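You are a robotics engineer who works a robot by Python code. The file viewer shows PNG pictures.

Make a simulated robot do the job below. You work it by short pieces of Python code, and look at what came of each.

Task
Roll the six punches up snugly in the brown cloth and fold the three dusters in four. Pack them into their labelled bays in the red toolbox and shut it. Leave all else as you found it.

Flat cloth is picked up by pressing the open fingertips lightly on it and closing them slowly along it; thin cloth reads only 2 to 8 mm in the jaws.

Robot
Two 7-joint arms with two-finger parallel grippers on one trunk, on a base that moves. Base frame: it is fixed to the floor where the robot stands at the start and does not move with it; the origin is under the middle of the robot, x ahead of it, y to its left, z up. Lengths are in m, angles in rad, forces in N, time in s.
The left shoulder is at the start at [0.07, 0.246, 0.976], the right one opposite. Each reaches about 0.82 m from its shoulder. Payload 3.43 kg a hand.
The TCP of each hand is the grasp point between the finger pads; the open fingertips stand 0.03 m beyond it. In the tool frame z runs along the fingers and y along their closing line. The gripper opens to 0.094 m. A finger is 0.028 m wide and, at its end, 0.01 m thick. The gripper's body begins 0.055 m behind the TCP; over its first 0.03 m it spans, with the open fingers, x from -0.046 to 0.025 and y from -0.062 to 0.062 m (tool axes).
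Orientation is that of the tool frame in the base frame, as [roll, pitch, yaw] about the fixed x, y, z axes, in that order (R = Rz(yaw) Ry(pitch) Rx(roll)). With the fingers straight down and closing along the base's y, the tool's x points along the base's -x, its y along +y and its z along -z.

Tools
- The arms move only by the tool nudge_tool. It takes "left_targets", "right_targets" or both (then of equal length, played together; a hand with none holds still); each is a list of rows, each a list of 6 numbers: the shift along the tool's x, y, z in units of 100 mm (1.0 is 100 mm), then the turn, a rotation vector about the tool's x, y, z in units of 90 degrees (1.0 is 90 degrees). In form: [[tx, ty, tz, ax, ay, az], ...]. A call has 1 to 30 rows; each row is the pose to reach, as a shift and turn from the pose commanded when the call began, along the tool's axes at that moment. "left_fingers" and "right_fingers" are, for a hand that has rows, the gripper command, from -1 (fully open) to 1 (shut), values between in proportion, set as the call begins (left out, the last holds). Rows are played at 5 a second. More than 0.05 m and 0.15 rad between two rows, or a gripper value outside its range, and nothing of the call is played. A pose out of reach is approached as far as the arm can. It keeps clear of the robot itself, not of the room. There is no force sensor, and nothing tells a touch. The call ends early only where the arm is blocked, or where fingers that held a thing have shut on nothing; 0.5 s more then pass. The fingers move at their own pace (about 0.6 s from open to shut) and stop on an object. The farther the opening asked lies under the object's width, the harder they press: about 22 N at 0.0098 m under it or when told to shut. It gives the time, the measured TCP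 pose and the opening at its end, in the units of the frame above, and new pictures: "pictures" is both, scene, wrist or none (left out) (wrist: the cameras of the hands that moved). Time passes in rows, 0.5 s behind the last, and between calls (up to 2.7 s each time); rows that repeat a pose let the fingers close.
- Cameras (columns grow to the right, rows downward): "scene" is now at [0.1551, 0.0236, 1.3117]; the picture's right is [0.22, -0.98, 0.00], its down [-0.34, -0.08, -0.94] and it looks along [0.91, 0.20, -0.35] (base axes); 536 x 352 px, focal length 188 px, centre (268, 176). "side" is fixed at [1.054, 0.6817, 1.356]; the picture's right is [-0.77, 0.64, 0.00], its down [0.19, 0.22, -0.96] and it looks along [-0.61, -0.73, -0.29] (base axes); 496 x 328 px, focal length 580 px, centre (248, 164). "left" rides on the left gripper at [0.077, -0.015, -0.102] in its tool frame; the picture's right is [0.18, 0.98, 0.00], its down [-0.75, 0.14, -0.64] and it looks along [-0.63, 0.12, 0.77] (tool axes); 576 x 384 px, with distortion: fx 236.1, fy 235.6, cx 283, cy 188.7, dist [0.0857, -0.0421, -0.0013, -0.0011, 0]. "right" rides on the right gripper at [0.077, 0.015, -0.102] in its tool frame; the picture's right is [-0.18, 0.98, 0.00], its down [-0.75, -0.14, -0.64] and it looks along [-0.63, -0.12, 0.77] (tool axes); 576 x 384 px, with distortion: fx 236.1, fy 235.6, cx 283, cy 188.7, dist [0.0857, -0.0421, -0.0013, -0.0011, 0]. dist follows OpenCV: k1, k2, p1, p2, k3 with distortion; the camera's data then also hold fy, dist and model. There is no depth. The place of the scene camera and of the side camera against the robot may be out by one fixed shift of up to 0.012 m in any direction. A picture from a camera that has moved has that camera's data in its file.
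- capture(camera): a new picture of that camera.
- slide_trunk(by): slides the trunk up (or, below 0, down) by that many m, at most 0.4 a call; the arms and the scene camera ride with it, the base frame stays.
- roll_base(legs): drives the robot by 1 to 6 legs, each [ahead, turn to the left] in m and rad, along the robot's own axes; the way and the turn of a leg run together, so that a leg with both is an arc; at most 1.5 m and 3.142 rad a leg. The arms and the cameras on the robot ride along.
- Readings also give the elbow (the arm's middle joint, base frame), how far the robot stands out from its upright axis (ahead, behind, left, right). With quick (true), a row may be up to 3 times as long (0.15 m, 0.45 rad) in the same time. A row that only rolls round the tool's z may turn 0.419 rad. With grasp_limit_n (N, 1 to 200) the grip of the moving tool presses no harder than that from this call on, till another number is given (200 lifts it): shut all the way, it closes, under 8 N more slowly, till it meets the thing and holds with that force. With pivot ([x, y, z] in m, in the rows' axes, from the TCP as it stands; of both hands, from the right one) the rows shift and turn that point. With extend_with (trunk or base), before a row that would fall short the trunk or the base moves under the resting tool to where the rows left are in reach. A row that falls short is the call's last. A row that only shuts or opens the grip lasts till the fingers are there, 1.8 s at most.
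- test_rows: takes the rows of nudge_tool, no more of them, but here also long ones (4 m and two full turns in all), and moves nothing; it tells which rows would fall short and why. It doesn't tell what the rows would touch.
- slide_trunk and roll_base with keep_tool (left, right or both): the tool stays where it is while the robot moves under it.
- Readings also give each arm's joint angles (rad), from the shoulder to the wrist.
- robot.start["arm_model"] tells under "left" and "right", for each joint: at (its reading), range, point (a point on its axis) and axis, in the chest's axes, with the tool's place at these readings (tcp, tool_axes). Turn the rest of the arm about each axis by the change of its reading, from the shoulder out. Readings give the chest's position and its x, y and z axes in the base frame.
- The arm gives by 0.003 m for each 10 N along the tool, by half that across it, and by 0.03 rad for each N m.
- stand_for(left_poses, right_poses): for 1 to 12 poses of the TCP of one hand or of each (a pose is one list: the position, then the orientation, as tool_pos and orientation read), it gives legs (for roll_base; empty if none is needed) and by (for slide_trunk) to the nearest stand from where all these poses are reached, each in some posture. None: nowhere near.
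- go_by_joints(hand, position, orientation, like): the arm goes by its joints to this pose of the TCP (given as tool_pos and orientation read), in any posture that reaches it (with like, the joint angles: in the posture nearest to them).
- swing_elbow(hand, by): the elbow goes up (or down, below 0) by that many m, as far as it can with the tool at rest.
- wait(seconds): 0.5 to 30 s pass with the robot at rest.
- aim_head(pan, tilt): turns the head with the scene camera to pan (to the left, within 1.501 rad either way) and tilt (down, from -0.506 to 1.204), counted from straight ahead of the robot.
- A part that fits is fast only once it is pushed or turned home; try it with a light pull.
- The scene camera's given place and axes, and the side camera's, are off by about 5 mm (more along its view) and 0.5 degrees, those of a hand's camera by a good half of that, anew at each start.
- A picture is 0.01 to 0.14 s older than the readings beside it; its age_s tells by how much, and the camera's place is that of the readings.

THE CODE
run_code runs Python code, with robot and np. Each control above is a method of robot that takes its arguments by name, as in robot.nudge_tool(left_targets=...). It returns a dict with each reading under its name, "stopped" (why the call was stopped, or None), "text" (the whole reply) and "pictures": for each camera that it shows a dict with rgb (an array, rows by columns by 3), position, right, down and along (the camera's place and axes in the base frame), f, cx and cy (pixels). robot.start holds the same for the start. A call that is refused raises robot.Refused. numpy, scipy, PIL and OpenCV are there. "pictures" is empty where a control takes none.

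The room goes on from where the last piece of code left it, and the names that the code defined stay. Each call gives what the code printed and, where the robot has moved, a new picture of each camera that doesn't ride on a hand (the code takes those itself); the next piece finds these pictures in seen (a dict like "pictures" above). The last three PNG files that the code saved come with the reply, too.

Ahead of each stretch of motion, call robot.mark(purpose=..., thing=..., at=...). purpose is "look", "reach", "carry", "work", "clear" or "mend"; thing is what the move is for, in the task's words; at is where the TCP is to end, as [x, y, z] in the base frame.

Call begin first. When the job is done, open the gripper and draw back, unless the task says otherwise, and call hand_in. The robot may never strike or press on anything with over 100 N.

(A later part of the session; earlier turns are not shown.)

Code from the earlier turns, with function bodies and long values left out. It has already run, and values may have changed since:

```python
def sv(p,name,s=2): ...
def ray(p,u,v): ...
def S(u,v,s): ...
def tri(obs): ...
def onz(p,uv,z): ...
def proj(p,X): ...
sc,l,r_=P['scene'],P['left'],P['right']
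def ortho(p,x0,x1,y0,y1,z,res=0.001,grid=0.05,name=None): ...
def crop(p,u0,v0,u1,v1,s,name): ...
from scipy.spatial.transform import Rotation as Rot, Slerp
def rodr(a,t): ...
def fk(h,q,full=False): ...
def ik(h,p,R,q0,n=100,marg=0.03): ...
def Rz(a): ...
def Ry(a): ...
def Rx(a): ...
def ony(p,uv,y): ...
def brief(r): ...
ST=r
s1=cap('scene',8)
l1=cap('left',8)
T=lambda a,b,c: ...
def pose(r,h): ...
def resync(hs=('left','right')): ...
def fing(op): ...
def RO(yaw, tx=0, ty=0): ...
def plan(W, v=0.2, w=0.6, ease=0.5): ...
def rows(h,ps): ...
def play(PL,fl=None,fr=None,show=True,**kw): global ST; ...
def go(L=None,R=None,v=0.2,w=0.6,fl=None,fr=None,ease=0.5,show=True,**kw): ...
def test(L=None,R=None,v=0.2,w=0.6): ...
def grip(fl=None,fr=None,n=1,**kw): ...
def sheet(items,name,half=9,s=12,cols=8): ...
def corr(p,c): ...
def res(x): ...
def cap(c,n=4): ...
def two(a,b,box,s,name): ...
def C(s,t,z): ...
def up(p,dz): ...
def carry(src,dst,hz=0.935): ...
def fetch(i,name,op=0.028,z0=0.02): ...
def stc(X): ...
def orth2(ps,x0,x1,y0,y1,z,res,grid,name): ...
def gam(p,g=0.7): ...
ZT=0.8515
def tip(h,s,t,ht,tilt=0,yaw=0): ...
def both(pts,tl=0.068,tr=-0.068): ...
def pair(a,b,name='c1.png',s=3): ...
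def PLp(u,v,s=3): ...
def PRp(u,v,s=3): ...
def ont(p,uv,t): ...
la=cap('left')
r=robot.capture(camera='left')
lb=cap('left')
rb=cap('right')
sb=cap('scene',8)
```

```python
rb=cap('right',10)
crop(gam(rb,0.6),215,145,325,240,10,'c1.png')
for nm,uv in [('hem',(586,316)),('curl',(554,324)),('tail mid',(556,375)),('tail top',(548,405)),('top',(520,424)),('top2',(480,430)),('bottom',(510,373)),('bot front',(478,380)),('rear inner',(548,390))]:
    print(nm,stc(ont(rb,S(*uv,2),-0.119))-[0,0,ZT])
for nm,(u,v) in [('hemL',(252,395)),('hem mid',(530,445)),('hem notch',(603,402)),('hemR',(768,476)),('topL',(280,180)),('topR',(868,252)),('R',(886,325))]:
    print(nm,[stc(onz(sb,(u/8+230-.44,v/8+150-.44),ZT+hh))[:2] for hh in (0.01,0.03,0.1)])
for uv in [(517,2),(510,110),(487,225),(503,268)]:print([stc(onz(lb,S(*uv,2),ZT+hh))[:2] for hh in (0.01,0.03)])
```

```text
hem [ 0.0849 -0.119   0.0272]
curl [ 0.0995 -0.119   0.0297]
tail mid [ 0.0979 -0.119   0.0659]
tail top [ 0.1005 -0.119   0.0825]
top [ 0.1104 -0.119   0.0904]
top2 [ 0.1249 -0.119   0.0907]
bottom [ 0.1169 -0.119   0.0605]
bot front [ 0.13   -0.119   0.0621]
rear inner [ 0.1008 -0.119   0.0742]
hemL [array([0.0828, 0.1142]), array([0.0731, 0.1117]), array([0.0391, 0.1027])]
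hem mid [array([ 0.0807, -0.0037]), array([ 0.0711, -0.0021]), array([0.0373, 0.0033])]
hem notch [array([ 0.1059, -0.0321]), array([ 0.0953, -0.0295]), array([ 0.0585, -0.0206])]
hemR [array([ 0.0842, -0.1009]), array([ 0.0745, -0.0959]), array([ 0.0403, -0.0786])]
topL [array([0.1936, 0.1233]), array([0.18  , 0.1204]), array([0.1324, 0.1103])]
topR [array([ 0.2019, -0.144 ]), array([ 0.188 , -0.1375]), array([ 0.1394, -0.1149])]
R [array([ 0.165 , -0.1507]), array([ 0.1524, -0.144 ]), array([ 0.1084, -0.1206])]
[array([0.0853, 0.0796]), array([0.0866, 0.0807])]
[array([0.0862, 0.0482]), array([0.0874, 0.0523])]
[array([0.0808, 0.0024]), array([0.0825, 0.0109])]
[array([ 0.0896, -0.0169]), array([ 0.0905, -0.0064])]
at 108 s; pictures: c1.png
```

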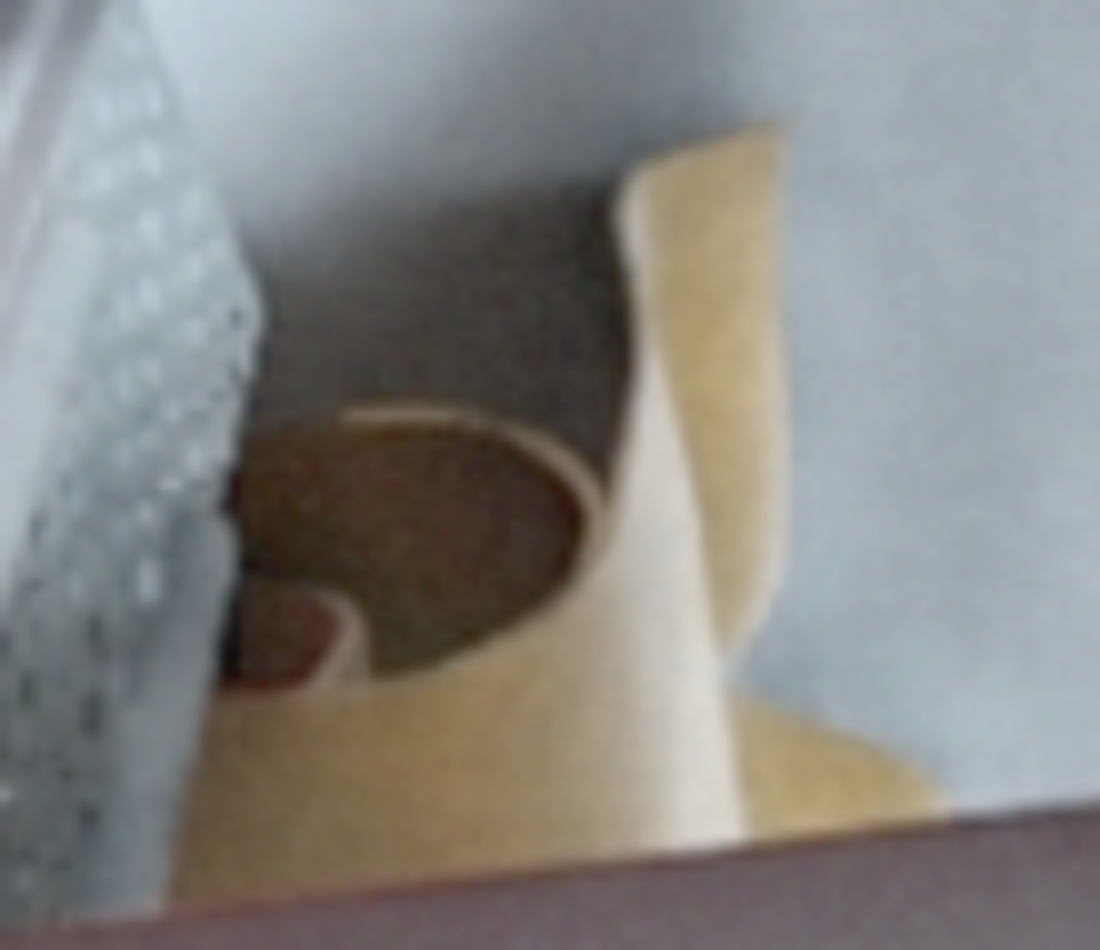

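```python
L=[tip('left',0.085,0.014,0.083,-8),tip('left',0.048,0.014,0.062,-12),tip('left',0.03,0.014,0.04,-4)]
test(L=L)
robot.mark(purpose='work',thing='roll the punches onto the tail of the cloth',at=list(L[-1][0]))
go(L=L,v=0.08,w=0.4)
lb=cap('left');sv(gam(lb),'left.png');rb=cap('right',8);sv(gam(rb),'right.png')
sb=cap('scene',8);crop(gam(sb),230,160,370,260,8,'c2.png')
```

```text
7 rows: every row is in reach
t110.2 left [0.6318 0.6339 0.921 ] err mm [ 0.2  0.4 -0.4] deg [ 0.1  0.2 -0. ] open 0.0154 elb [0.638, 0.956, 1.205] rows 10
at 110 s; pictures: scene, side, left.png, right.png, c2.png
```

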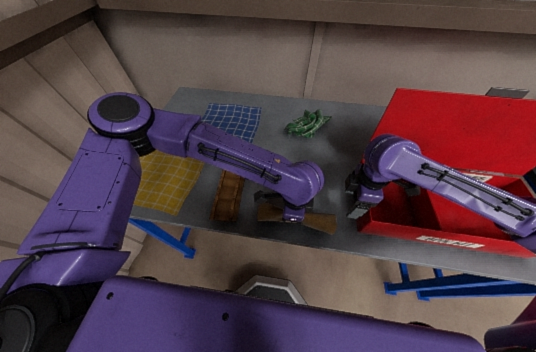

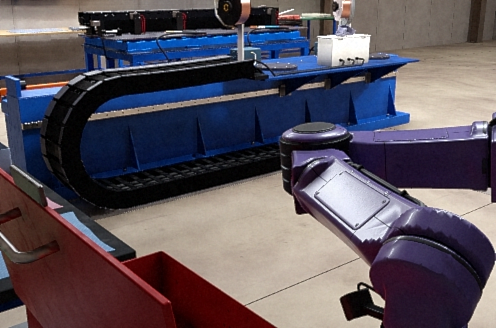

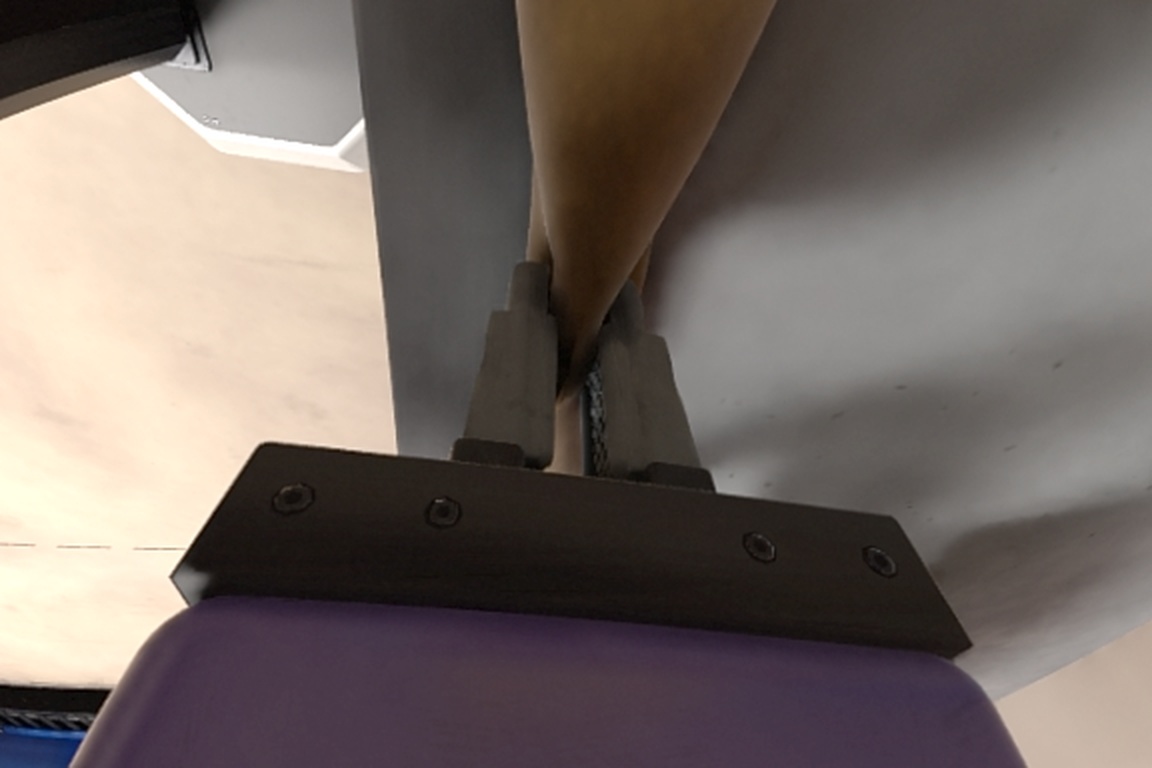

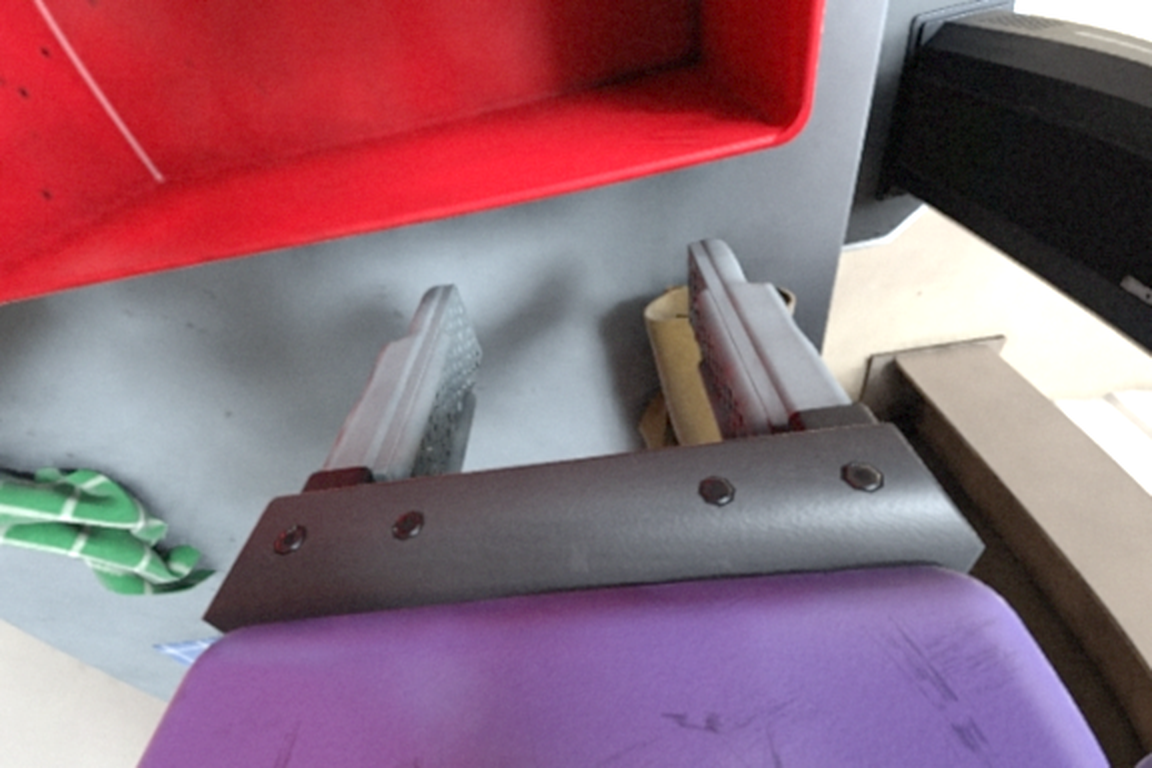

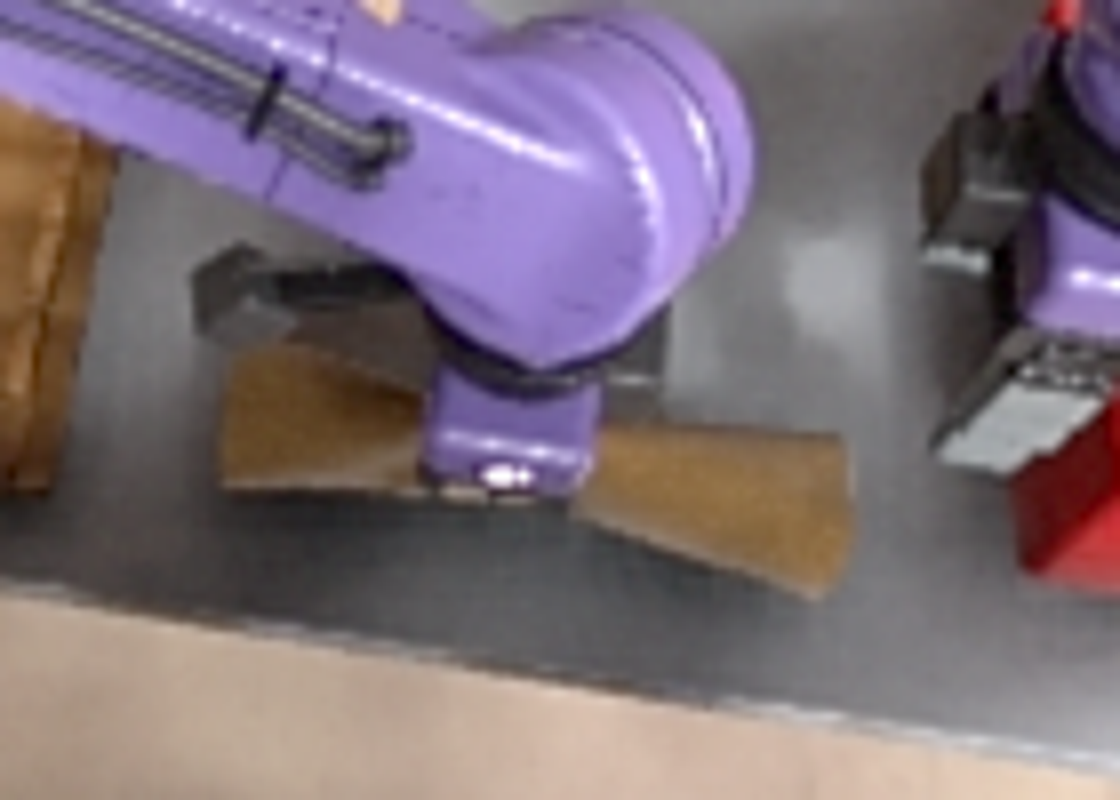

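```python
W=dict(L=[tip('left',0.022,0.014,0.032,0),tip('left',0.026,0.014,0.026,10)],R=[tip('right',0.06,-0.155,0.075),tip('right',0.04,-0.155,0.075)])
test(**W)
robot.mark(purpose='work',thing='roll the punches onto the tail of the cloth',at=list(W['L'][-1][0]))
go(**W,v=0.05,w=0.3)
lb=cap('left');sv(gam(lb),'left.png');rb=cap('right',8);crop(gam(rb,0.6),220,110,350,240,8,'c1.png')
sb=cap('scene',8);crop(gam(sb),230,160,370,260,8,'c2.png')
```

```text
5 rows: every row is in reach
t112.2 left [0.6352 0.6336 0.9088] err mm [0.3 0.3 1.8] deg [-0.  -0.3  0.1] open 0.0154 elb [0.64, 0.956, 1.18] rows 8
t112.2 right [0.635  0.4647 0.956 ] err mm [ 0.2  0.6 -0.5] deg [-0.1 -0.   0.1] open 0.0701 elb [0.486, 0.164, 1.137] rows 8
at 112 s; pictures: scene, side, left.png, c1.png, c2.png
```

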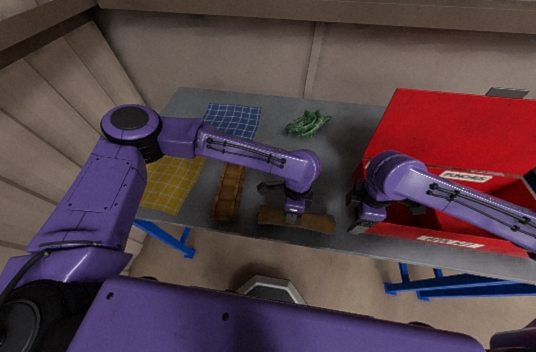

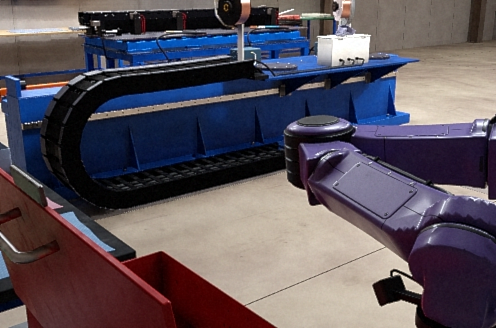

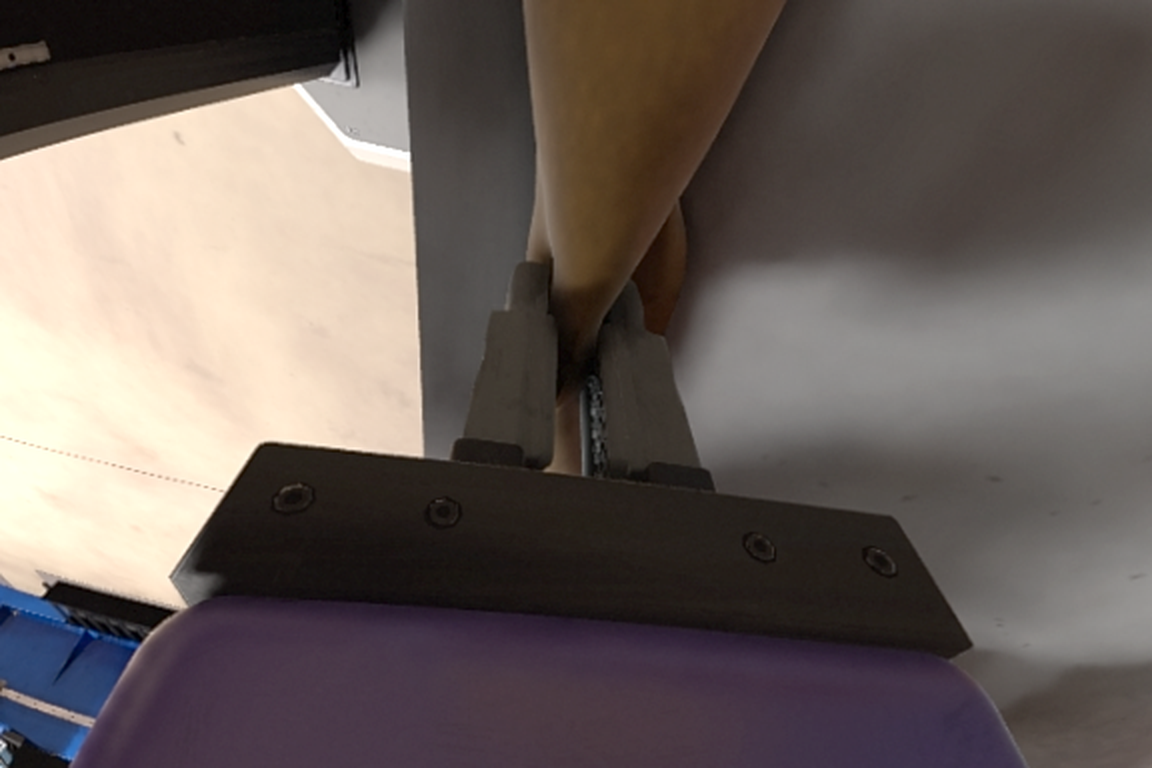

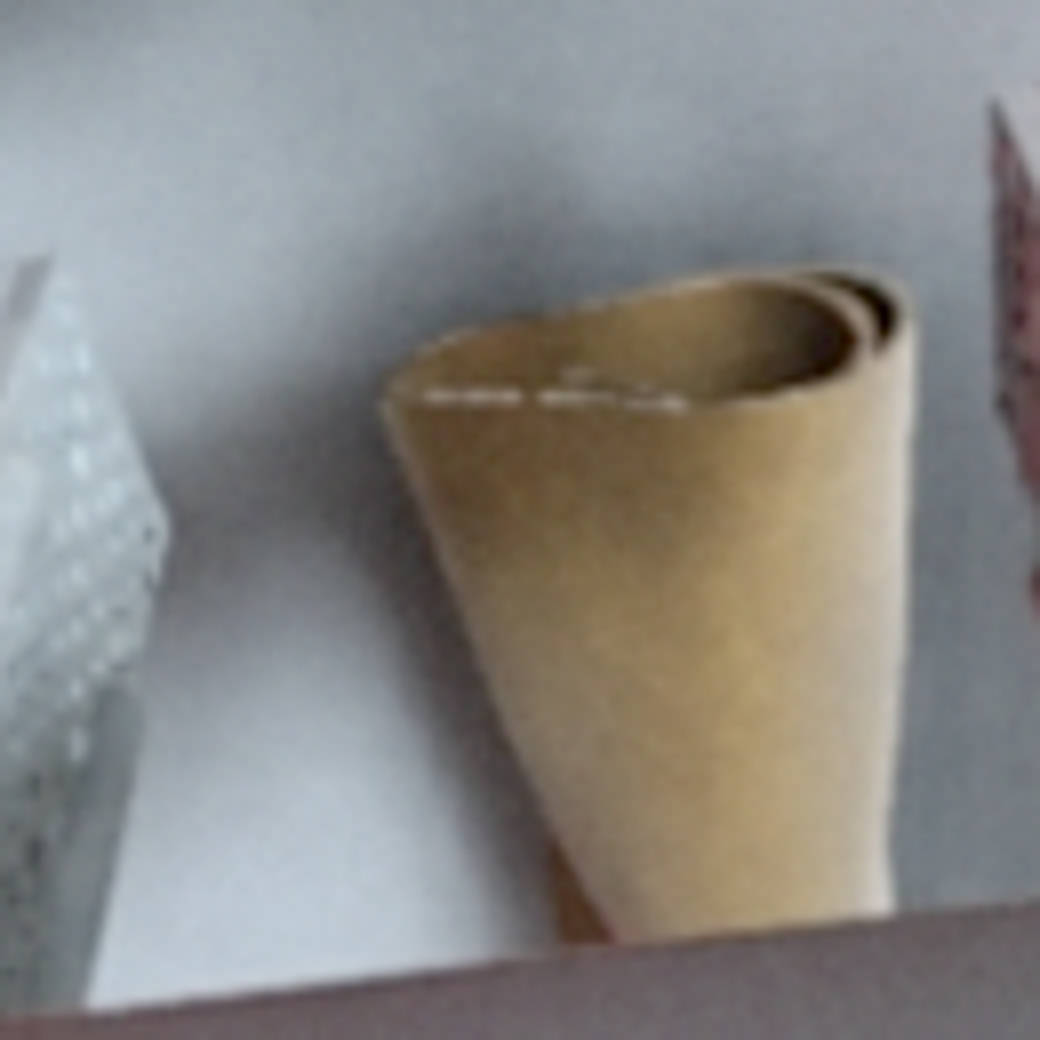

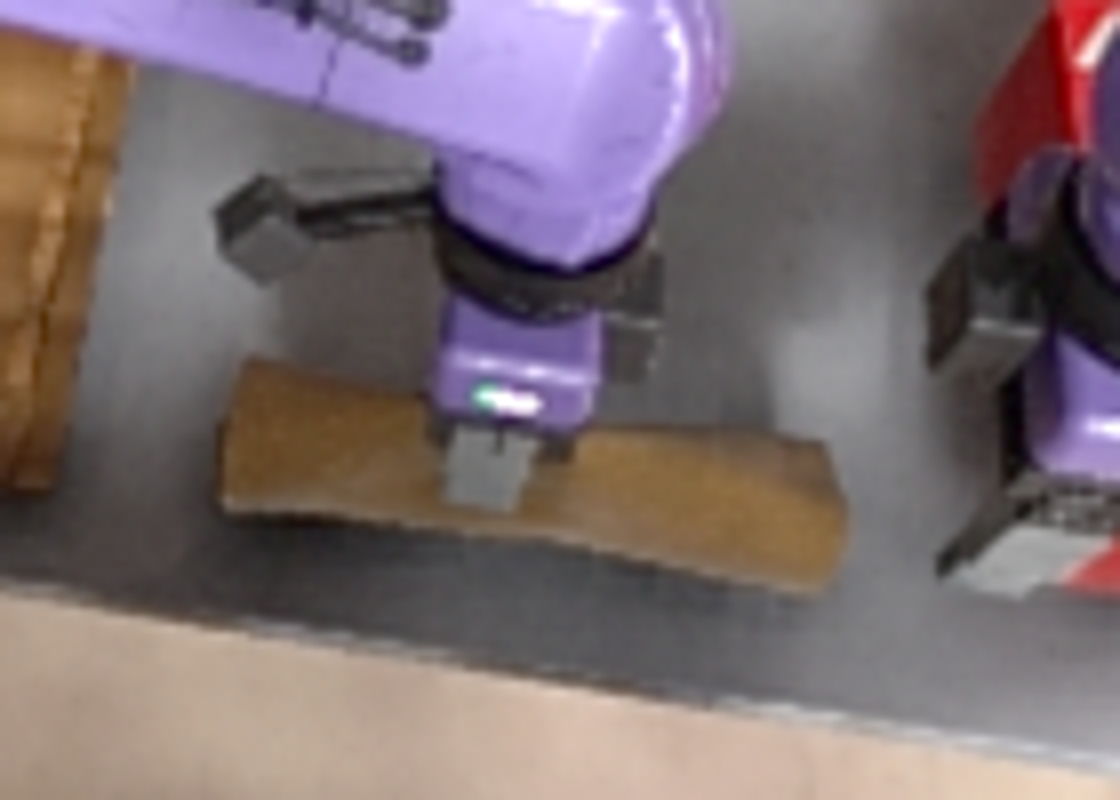

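```python
L=[tip('left',0.036,0.014,0.0255,28),tip('left',0.047,0.014,0.020,50)]
test(L=L)
robot.mark(purpose='work',thing='roll the punches onto the tail of the cloth',at=list(L[-1][0]))
go(L=L,v=0.05,w=0.4)
lb=cap('left');rb=cap('right',8);pair(lb,rb)
L=[tip('left',0.056,0.014,0.025,50),tip('left',0.075,0.014,0.037,48),tip('left',0.095,0.014,0.06,38)]
robot.mark(purpose='clear',thing='the roll of punches',at=list(L[-1][0]))
play({'left':[tip('left',0.049,0.014,0.0235,50)]*2},fl=0.028)
lb=cap('left');rb=cap('right',8);pair(lb,rb,'c2.png')
go(L=L,v=0.05,w=0.4)
lb=cap('left');rb=cap('right',8);pair(lb,rb,'c3.png')
```

```text
9 rows: every row is in reach
t114.9 left [0.6743 0.6314 0.8909] err mm [0.7 0.1 0.1] deg [-0.  -0.   0.1] open 0.015 elb [0.641, 0.887, 1.12] rows 12
t115.5 left [0.6756 0.6314 0.8934] err mm [-0.   0.2 -0.9] deg [-0.  -0.1  0.1] open 0.0285 elb [0.6409, 0.887, 1.122] rows 2
t117.7 left [0.7173 0.629  0.9351] err mm [ 0.3 -0.  -0. ] deg [-0.1  0.2  0.1] open 0.0282 elb [0.644, 0.89, 1.157] rows 9
at 118 s; pictures: scene, side, c1.png, c2.png, c3.png
```

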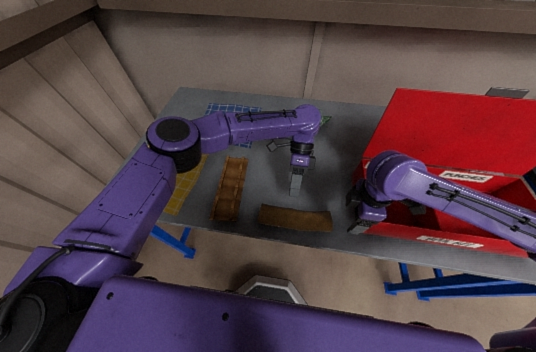

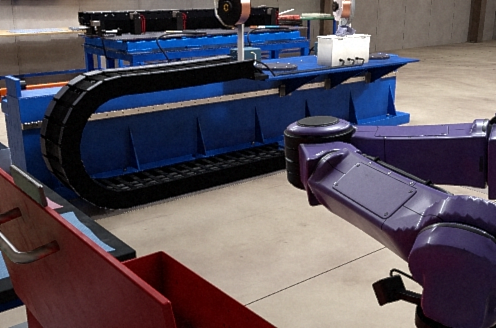

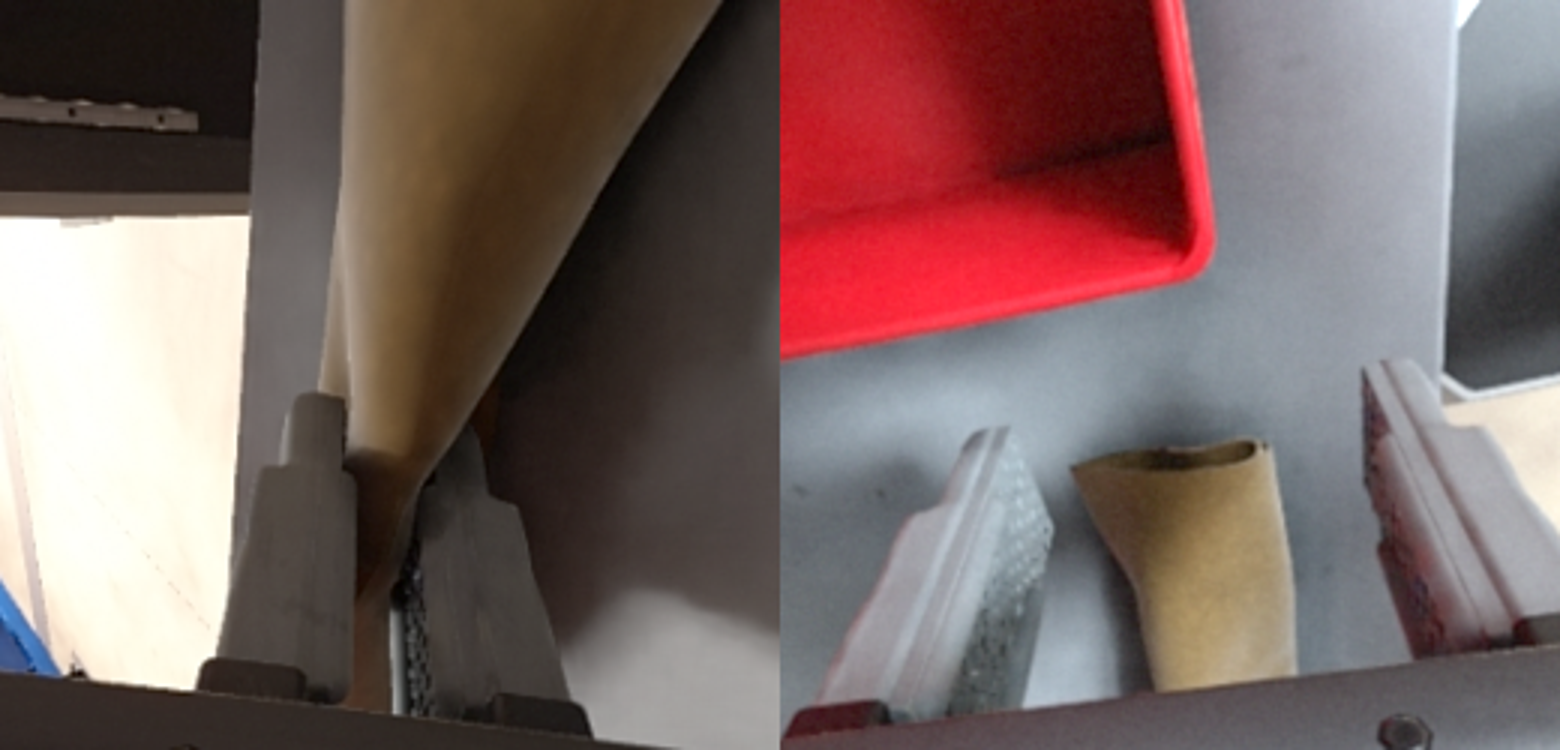

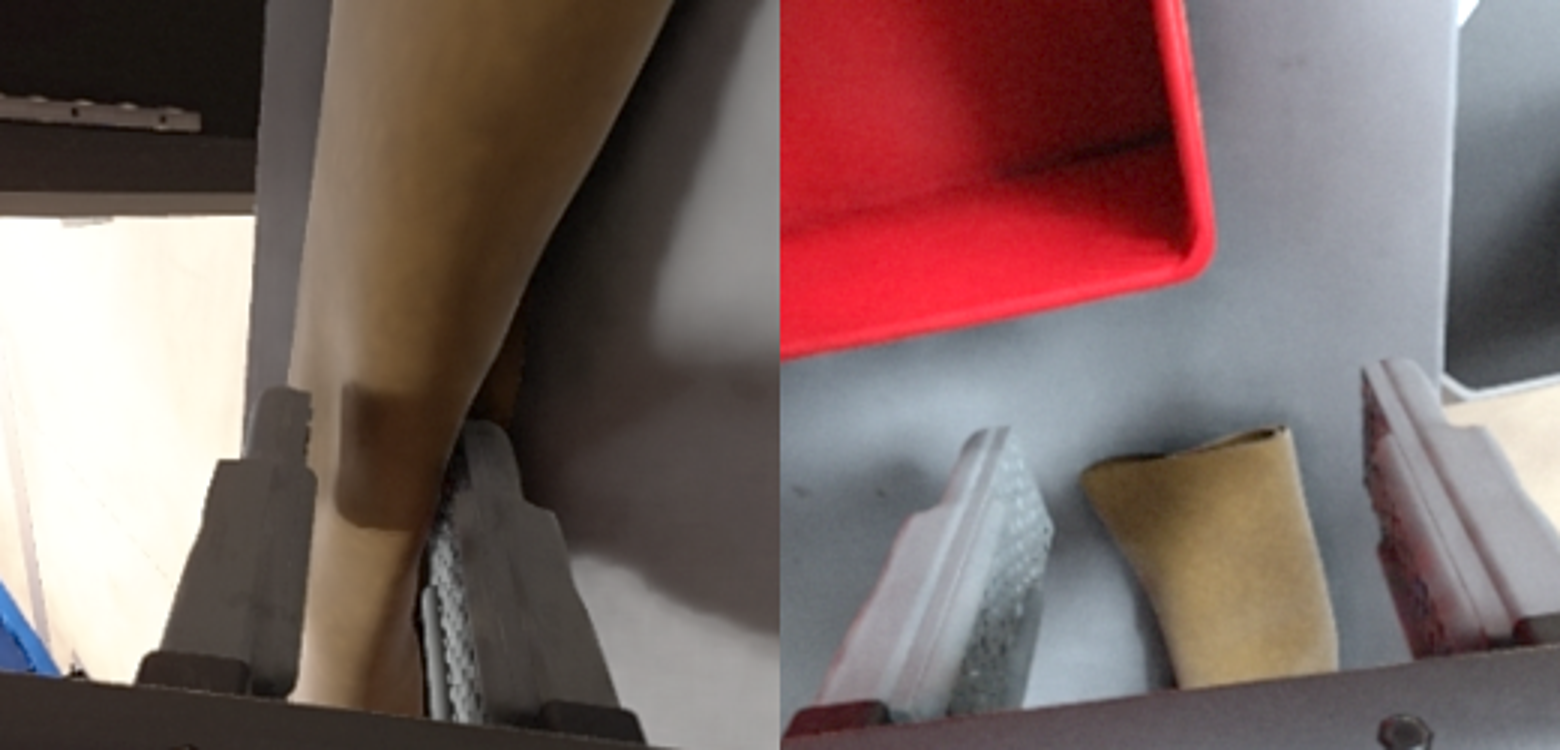

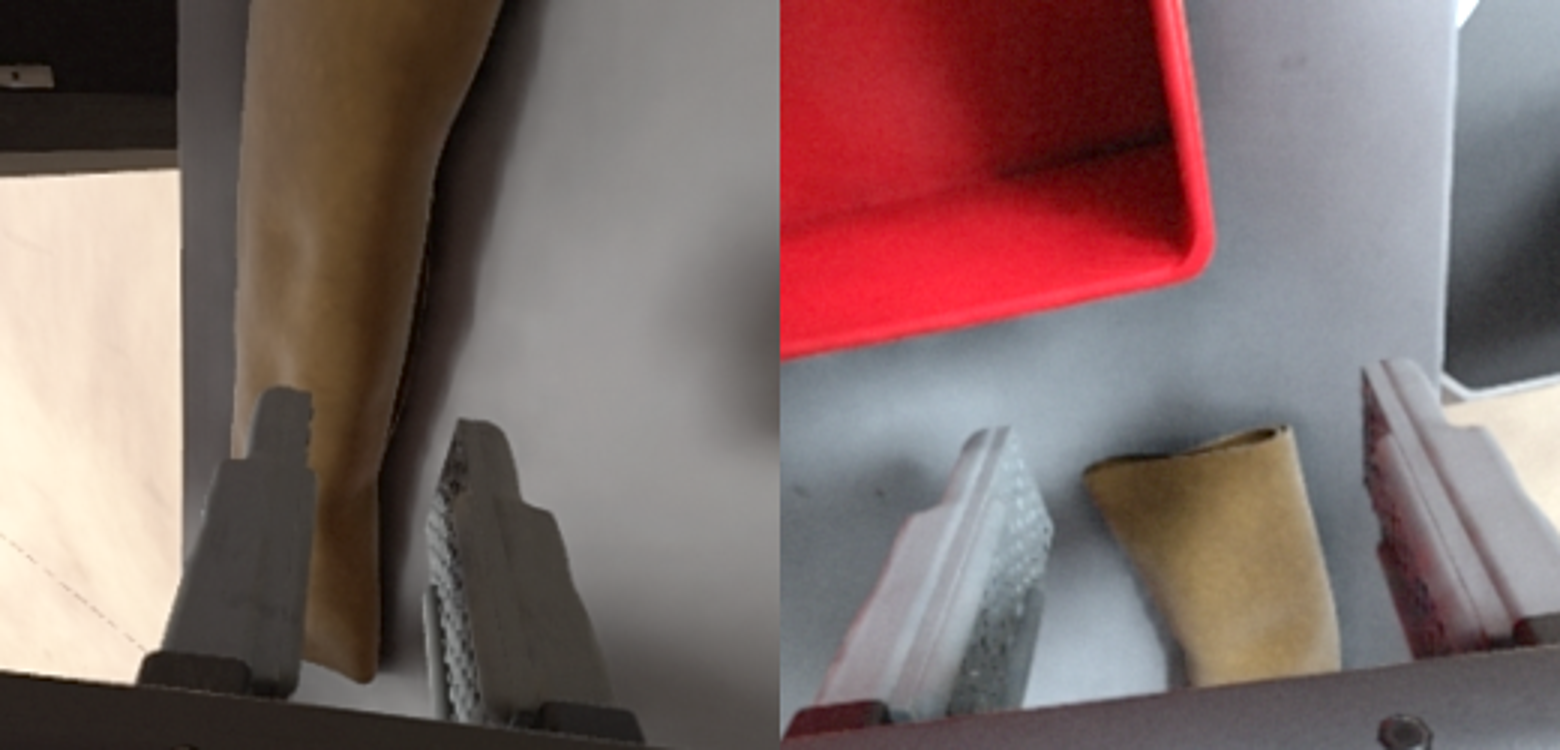

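```python
sb=cap('scene',10)
orth2([gam(sb),gam(lb),gam(rb)],0.57,0.70,0.47,0.77,0.862,0.00033,0.02,'o1.png')
print(stc(lb['position']),stc(rb['position']),stc(sb['position']))
sv(gam(lb),'left.png')
```

```text
[0.1635 0.0915 1.0246] [ 0.0267 -0.2335  1.0589] [-0.196   0.0409  1.4349]
at 118 s; pictures: o1.png, left.png
```

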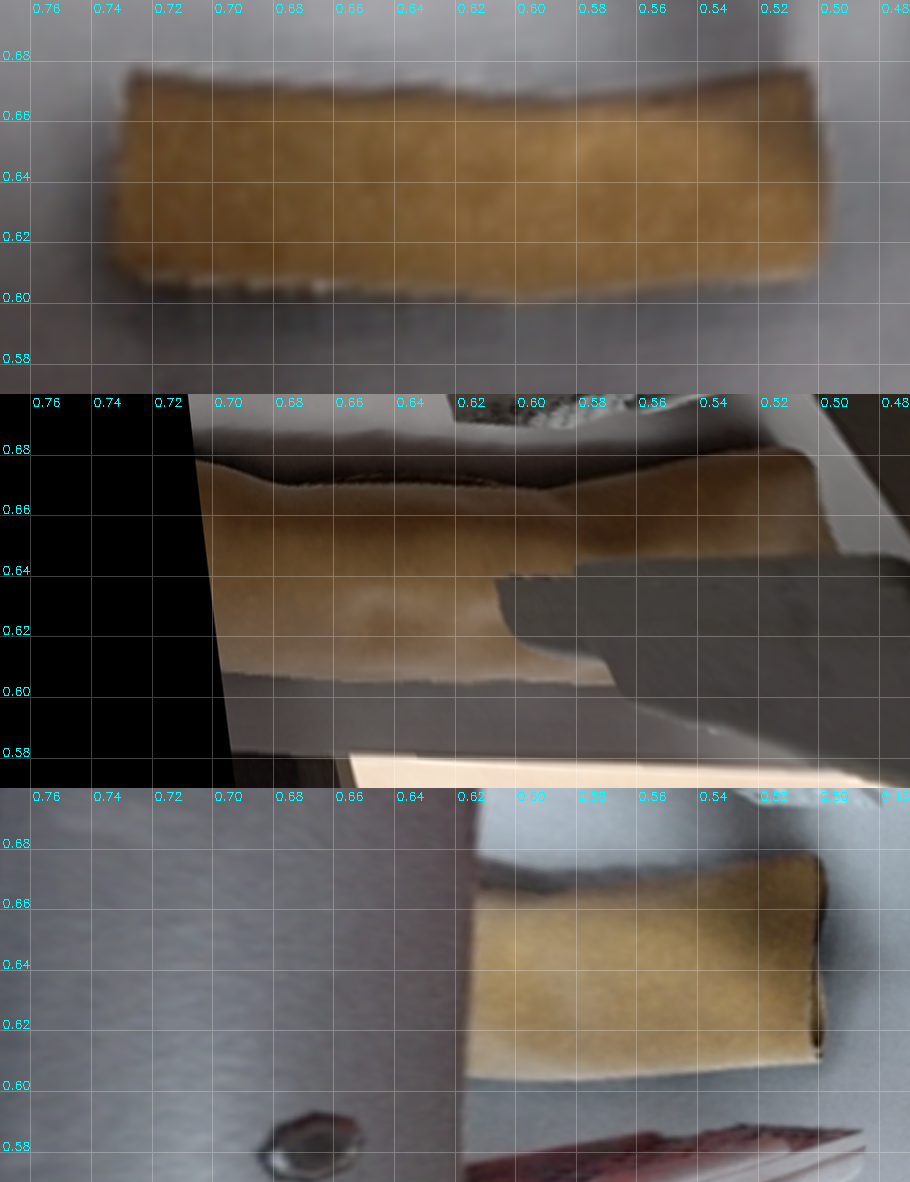

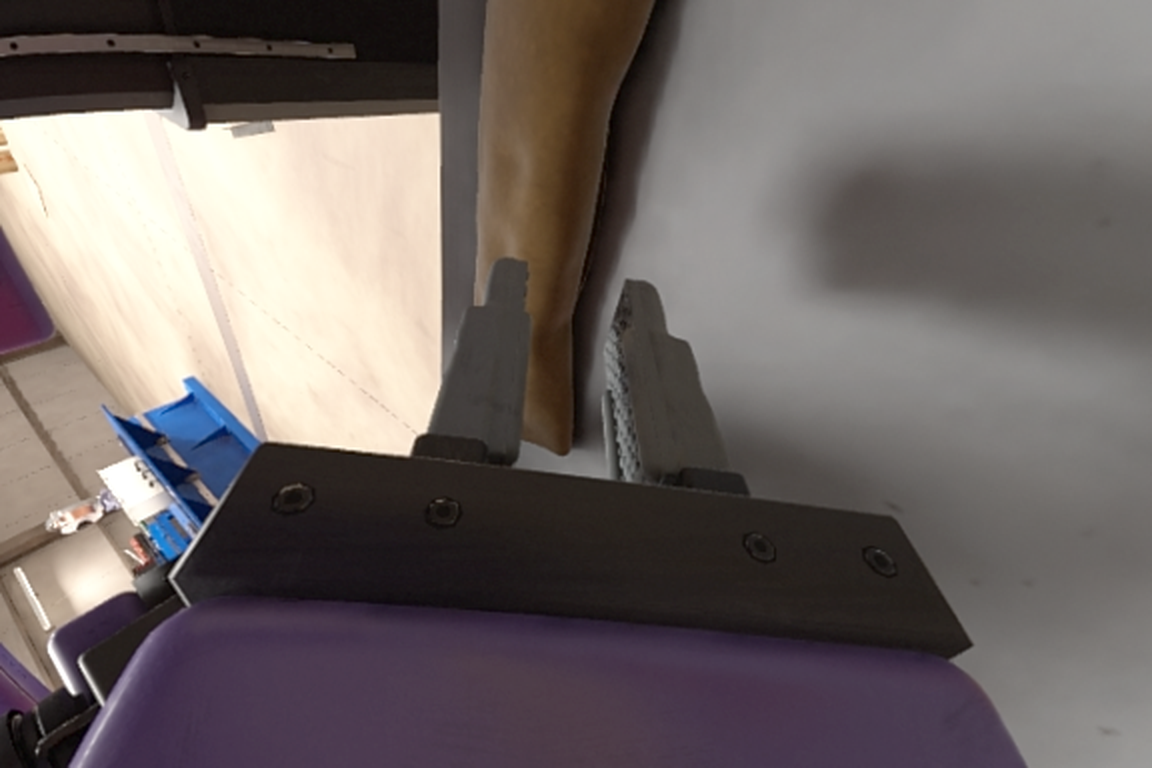

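```python
def line_yz(obs):
    A=[];b=[]
    for p,uv in obs:
        o,d=ray(p,*uv);n=np.array([-d[2],d[1]]);n/=np.linalg.norm(n);A.append(n);b.append(n@o[1:])
    return np.linalg.lstsq(np.array(A),np.array(b),rcond=None)[0].round(3)
print('rail lower edge',line_yz([(sc,S(5,397,3)),(s1,S(5,148,3)),(s1,S(200,52,3))]),line_yz([(sc,S(5,397,3)),(l1,S(1050,508,2))]),line_yz([(s1,S(5,148,3)),(l1,S(1050,508,2))]))
print('shadow edge',line_yz([(sc,S(5,432,3)),(s1,S(5,196,3))]))
print('rail top',line_yz([(sc,S(5,372,3)),(l1,S(1060,583,2))]))
def frame(o,hd):
    a=np.radians(hd);return dict(o=np.array([o[0],o[1],0.]),hd=hd,ux=np.array([np.cos(a),np.sin(a),0]),uy=np.array([-np.sin(a),np.cos(a),0]))
def TP(x,y,ht,yaw,tilt=0,dirn=0):
    # fingertip middle at x,y,ht over the cloth; tool yaw; wrist leaning by tilt toward heading dirn
    a=np.radians(dirn);R=Rot.from_rotvec(np.array([-np.sin(a),np.cos(a),0])*np.radians(tilt)).as_matrix()@RO(yaw)
    return (np.array([x,y,ZT+ht])-0.03*R[:,2],R)
def chk(base,zc,h,poses,q0=None):
    B=Rz(base[2]);c=np.array([base[0],base[1],zc]);q=np.array(q0 if q0 is not None else ST[h+'_joint angles']);worst=0;out=[]
    pp,Rp=fk(h,q)
    for p,R in poses:
        pl,Rl=B.T@(p-c),B.T@R;rv=Rot.from_matrix(Rl@Rp.T).as_rotvec()
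        for a in (0.34,0.67,1):q,e=ik(h,pp+(pl-pp)*a,Rot.from_rotvec(rv*a).as_matrix()@Rp,q,25,0.08)
        pp,Rp=pl,Rl;pts=fk(h,q,True)[2];worst=max(worst,e)
        out.append((e,np.linalg.norm(pts[5]-pts[1]),(B@pts[3]+c)))
    return worst,out
hd=-4.3
YL=[TP(0.638,1.228,0,hd-90),TP(0.75,1.22,0.09,hd-90,20,hd),TP(0.862,1.208,0.015,hd-90,40,hd),TP(0.82,1.235,0,hd),TP(0.805,1.01,0.02,hd,40,hd-90)]
YR=[TP(0.625,1.035,0,hd+90),TP(0.74,1.025,0.09,hd+90,20,hd),TP(0.846,1.016,0.015,hd+90,40,hd)]
for zc in (1.16,1.24):
  for b in [(0.3,0.9,15),(0.33,0.9,25),(0.36,0.9,25),(0.33,0.95,15),(0.36,0.95,20),(0.33,1.0,10),(0.36,1.0,10),(0.38,0.85,35),(0.40,0.9,35),(0.42,0.85,45)]:
    wl,ol=chk(b,zc,'left',YL);wr,orr=chk(b,zc,'right',YR)
    print(zc,b,'L %.3f'%wl,[round(o[1],2) for o in ol],'elbow y %.2f'%max(o[2][1] for o in ol),'R %.3f'%wr,[round(o[1],2) for o in orr])
```

```text
rail lower edge [1.518 1.188] [1.488 1.19 ] [1.464 1.203]
shadow edge [1.65  1.118]
rail top [1.539 1.225]
1.16 (0.3, 0.9, 15) L 0.211 [np.float64(0.35), np.float64(0.52), np.float64(0.62), np.float64(0.63), np.float64(0.63)] elbow y 1.44 R 0.030 [np.float64(0.41), np.float64(0.51), np.float64(0.63)]
1.16 (0.33, 0.9, 25) L 0.290 [np.float64(0.37), np.float64(0.54), np.float64(0.62), np.float64(0.63), np.float64(0.63)] elbow y 1.43 R 0.000 [np.float64(0.36), np.float64(0.45), np.float64(0.59)]
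1.16 (0.36, 0.9, 25) L 0.065 [np.float64(0.34), np.float64(0.51), np.float64(0.63), np.float64(0.52), np.float64(0.56)] elbow y 1.44 R 0.000 [np.float64(0.35), np.float64(0.43), np.float64(0.56)]
1.16 (0.33, 0.95, 15) L 0.049 [np.float64(0.32), np.float64(0.49), np.float64(0.62), np.float64(0.5), np.float64(0.58)] elbow y 1.48 R 0.000 [np.float64(0.36), np.float64(0.46), np.float64(0.61)]
1.16 (0.36, 0.95, 20) L 0.041 [np.float64(0.31), np.float64(0.48), np.float64(0.62), np.float64(0.49), np.float64(0.56)] elbow y 1.48 R 0.000 [np.float64(0.33), np.float64(0.41), np.float64(0.56)]
1.16 (0.33, 1.0, 10) L 0.263 [np.float64(0.3), np.float64(0.47), np.float64(0.63), np.float64(0.63), np.float64(0.63)] elbow y 1.52 R 0.000 [np.float64(0.33), np.float64(0.45), np.float64(0.61)]
1.16 (0.36, 1.0, 10) L 0.008 [np.float64(0.28), np.float64(0.44), np.float64(0.63), np.float64(0.44), np.float64(0.57)] elbow y 1.52 R 0.000 [np.float64(0.32), np.float64(0.42), np.float64(0.58)]
1.16 (0.38, 0.85, 35) L 0.325 [np.float64(0.38), np.float64(0.54), np.float64(0.62), np.float64(0.63), np.float64(0.63)] elbow y 1.38 R 0.000 [np.float64(0.36), np.float64(0.41), np.float64(0.53)]
1.16 (0.4, 0.9, 35) L 0.067 [np.float64(0.34), np.float64(0.51), np.float64(0.62), np.float64(0.52), np.float64(0.52)] elbow y 1.43 R 0.000 [np.float64(0.31), np.float64(0.35), np.float64(0.49)]
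1.16 (0.42, 0.85, 45) L 0.098 [np.float64(0.39), np.float64(0.55), np.float64(0.62), np.float64(0.56), np.float64(0.51)] elbow y 1.36 R 0.000 [np.float64(0.32), np.float64(0.34), np.float64(0.46)]
1.24 (0.3, 0.9, 15) L 0.198 [np.float64(0.38), np.float64(0.53), np.float64(0.62), np.float64(0.63), np.float64(0.63)] elbow y 1.43 R 0.046 [np.float64(0.44), np.float64(0.52), np.float64(0.62)]
1.24 (0.33, 0.9, 25) L 0.107 [np.float64(0.39), np.float64(0.55), np.float64(0.63), np.float64(0.56), np.float64(0.58)] elbow y 1.42 R 0.000 [np.float64(0.39), np.float64(0.46), np.float64(0.61)]
1.24 (0.36, 0.9, 25) L 0.283 [np.float64(0.37), np.float64(0.52), np.float64(0.62), np.float64(0.63), np.float64(0.63)] elbow y 1.43 R 0.000 [np.float64(0.38), np.float64(0.43), np.float64(0.59)]
1.24 (0.33, 0.95, 15) L 0.072 [np.float64(0.35), np.float64(0.5), np.float64(0.63), np.float64(0.52), np.float64(0.59)] elbow y 1.47 R 0.001 [np.float64(0.38), np.float64(0.47), np.float64(0.63)]
1.24 (0.36, 0.95, 20) L 0.065 [np.float64(0.34), np.float64(0.49), np.float64(0.63), np.float64(0.51), np.float64(0.58)] elbow y 1.47 R 0.000 [np.float64(0.36), np.float64(0.42), np.float64(0.58)]
1.24 (0.33, 1.0, 10) L 0.052 [np.float64(0.33), np.float64(0.48), np.float64(0.62), np.float64(0.49), np.float64(0.59)] elbow y 1.51 R 0.002 [np.float64(0.36), np.float64(0.46), np.float64(0.63)]
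1.24 (0.36, 1.0, 10) L 0.261 [np.float64(0.3), np.float64(0.45), np.float64(0.63), np.float64(0.63), np.float64(0.63)] elbow y 1.51 R 0.000 [np.float64(0.35), np.float64(0.43), np.float64(0.6)]
1.24 (0.38, 0.85, 35) L 0.309 [np.float64(0.4), np.float64(0.55), np.float64(0.63), np.float64(0.63), np.float64(0.63)] elbow y 1.37 R 0.000 [np.float64(0.39), np.float64(0.42), np.float64(0.56)]
1.24 (0.4, 0.9, 35) L 0.115 [np.float64(0.37), np.float64(0.52), np.float64(0.62), np.float64(0.63), np.float64(0.55)] elbow y 1.42 R 0.000 [np.float64(0.34), np.float64(0.37), np.float64(0.51)]
1.24 (0.42, 0.85, 45) L 0.111 [np.float64(0.41), np.float64(0.56), np.float64(0.62), np.float64(0.57), np.float64(0.54)] elbow y 1.35 R 0.000 [np.float64(0.35), np.float64(0.35), np.float64(0.49)]
at 118 s; pictures: none, as the robot has not moved
```

```python
YL=[TP(0.875,1.208,0,hd-90),TP(0.76,1.22,0.09,hd-90,20,hd+180),TP(0.65,1.228,0.015,hd-90,40,hd+180),TP(0.685,1.245,0,hd),TP(0.67,1.02,0.02,hd,40,hd-90)]
YR=[TP(0.858,1.014,0,hd+90),TP(0.745,1.025,0.09,hd+90,20,hd+180),TP(0.634,1.033,0.015,hd+90,40,hd+180)]
for zc in (1.16,1.22):
  for b in [(0.28,0.85,20),(0.30,0.85,20),(0.30,0.88,20),(0.30,0.85,30),(0.32,0.85,30),(0.33,0.83,35),(0.35,0.83,40),(0.36,0.8,45),(0.30,0.9,15)]:
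    wl,ol=chk(b,zc,'left',YL);wr,orr=chk(b,zc,'right',YR)
    print(zc,b,'L %.3f'%wl,np.round([o[1] for o in ol],2),'elbow y',np.round([o[2][1] for o in ol],2),'R %.3f'%wr,np.round([o[1] for o in orr],2))
```

```text
1.16 (0.28, 0.85, 20) L 0.284 [0.63 0.63 0.63 0.63 0.63] elbow y [1.15 1.17 1.25 1.19 1.08] R 0.000 [0.57 0.46 0.42]
1.16 (0.3, 0.85, 20) L 0.000 [0.61 0.42 0.29 0.44 0.46] elbow y [1.23 1.38 1.39 1.38 1.17] R 0.000 [0.56 0.45 0.42]
1.16 (0.3, 0.88, 20) L 0.000 [0.6  0.41 0.28 0.43 0.47] elbow y [1.25 1.4  1.42 1.4  1.17] R 0.000 [0.54 0.42 0.39]
1.16 (0.3, 0.85, 30) L 0.307 [0.63 0.63 0.63 0.63 0.63] elbow y [1.14 1.17 1.24 1.18 1.12] R 0.000 [0.51 0.4  0.39]
1.16 (0.32, 0.85, 30) L 0.315 [0.63 0.63 0.63 0.63 0.63] elbow y [1.14 1.17 1.25 1.18 1.12] R 0.000 [0.5  0.4  0.39]
1.16 (0.33, 0.83, 35) L 0.326 [0.63 0.63 0.63 0.63 0.63] elbow y [1.12 1.17 1.24 1.18 1.12] R 0.000 [0.49 0.39 0.4 ]
1.16 (0.35, 0.83, 40) L 0.022 [0.63 0.47 0.34 0.48 0.47] elbow y [1.14 1.33 1.34 1.33 1.15] R 0.000 [0.45 0.36 0.38]
1.16 (0.36, 0.8, 45) L 0.039 [0.63 0.49 0.37 0.51 0.46] elbow y [1.12 1.29 1.3  1.28 1.14] R 0.000 [0.44 0.37 0.4 ]
1.16 (0.3, 0.9, 15) L 0.020 [0.58 0.39 0.28 0.4  0.47] elbow y [1.3  1.42 1.44 1.43 1.18] R 0.000 [0.55 0.42 0.39]
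1.22 (0.28, 0.85, 20) L 0.265 [0.63 0.63 0.63 0.63 0.63] elbow y [1.14 1.17 1.25 1.18 1.08] R 0.000 [0.59 0.46 0.45]
1.22 (0.3, 0.85, 20) L 0.000 [0.62 0.43 0.32 0.45 0.48] elbow y [1.2  1.37 1.39 1.37 1.16] R 0.000 [0.57 0.45 0.44]
1.22 (0.3, 0.88, 20) L 0.000 [0.62 0.42 0.31 0.44 0.49] elbow y [1.23 1.4  1.42 1.4  1.17] R 0.000 [0.55 0.43 0.42]
1.22 (0.3, 0.85, 30) L 0.038 [0.62 0.47 0.36 0.49 0.51] elbow y [1.17 1.35 1.39 1.35 1.14] R 0.000 [0.53 0.41 0.42]
1.22 (0.32, 0.85, 30) L 0.018 [0.62 0.45 0.34 0.48 0.49] elbow y [1.17 1.36 1.39 1.36 1.15] R 0.000 [0.51 0.4  0.42]
1.22 (0.33, 0.83, 35) L 0.034 [0.62 0.47 0.36 0.49 0.49] elbow y [1.16 1.33 1.36 1.33 1.14] R 0.000 [0.5  0.4  0.42]
1.22 (0.35, 0.83, 40) L 0.031 [0.63 0.47 0.37 0.5  0.49] elbow y [1.14 1.33 1.34 1.31 1.16] R 0.000 [0.47 0.37 0.41]
1.22 (0.36, 0.8, 45) L 0.084 [0.63 0.5  0.39 0.52 0.48] elbow y [1.12 1.28 1.31 1.28 1.13] R 0.000 [0.46 0.37 0.42]
1.22 (0.3, 0.9, 15) L 0.000 [0.59 0.39 0.29 0.42 0.49] elbow y [1.28 1.42 1.44 1.42 1.17] R 0.000 [0.56 0.43 0.41]
at 118 s; pictures: none, as the robot has not moved
```

```python
def basepose():
    c=np.array(ST['chest position']);ax=np.array(ST['chest axes']);return c,np.degrees(np.arctan2(ax[0][1],ax[0][0]))
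def rel(x,y,z,yaw):
    c,h=basepose();p=Rz(h)@np.array([x,y,0])+c;p[2]=z;return (p,RO(yaw+h))
def drive(x,y,hd,back=False):
    global ST
    bx,by,bh=ST['robot x, y, heading'];a=np.arctan2(y-by,x-bx);d=float(np.hypot(x-bx,y-by))
    if back:a=(a+2*np.pi)%(2*np.pi)-np.pi;d=-d
    legs=[[0,float(a-bh)],[d,0],[0,float(np.radians(hd)-a)]];print(legs)
    ST=robot.roll_base(legs=legs);resync();brief(ST)
robot.mark(purpose='reach',thing='the yellow duster',at=[0.875,1.208,0.91])
go(L=[rel(0.47,0.14,1.02,-110)],R=[rel(0.46,-0.10,1.02,70)],v=0.2,w=0.6,fl=0.028,fr=0.028)
drive(0.303,0.852,18)
sb=cap('scene',8);sv(gam(sb),'scene.png',3)
lb=cap('left');rb=cap('right');orth2([lb,rb],0.55,0.95,0.75,1.35,0.8516,0.0008,0.05,'o1.png')
```

```text
t120.0 left [0.7524 0.7991 1.0195] err mm [ 0.4  0.5 -0.5] deg [ 0.1 -0.1  0. ] open 0.0282 elb [0.582, 1.088, 1.197] rows 9
t120.0 right [0.7386 0.559  1.0198] err mm [ 0.1  0.2 -0.2] deg [0.  0.1 0. ] open 0.0278 elb [0.59, 0.26, 1.171] rows 9
[[0, 1.4378162418464295], [0.18640989780588368, 0], [0, -1.1096569764874502]]
t 128.5 stopped None base [0.3049, 0.8475, 0.306] chest [0.3071, 0.848, 1.1613]
  left [0.7139, 1.1221, 1.0201] [-3.138, -0.002, 1.527] open 0.0282 q [1.744, 0.766, 1.513, 1.88, -0.799, -1.948, -0.173] elb [0.462, 1.343, 1.199]
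  right [0.7759, 0.8902, 1.0197] [3.142, 0.002, -1.614] open 0.0278 q [1.599, 0.663, 1.676, 1.873, -0.813, -2.068, 0.689] elb [0.729, 0.559, 1.171]
at 128 s; pictures: scene, side, scene.png, o1.png
```

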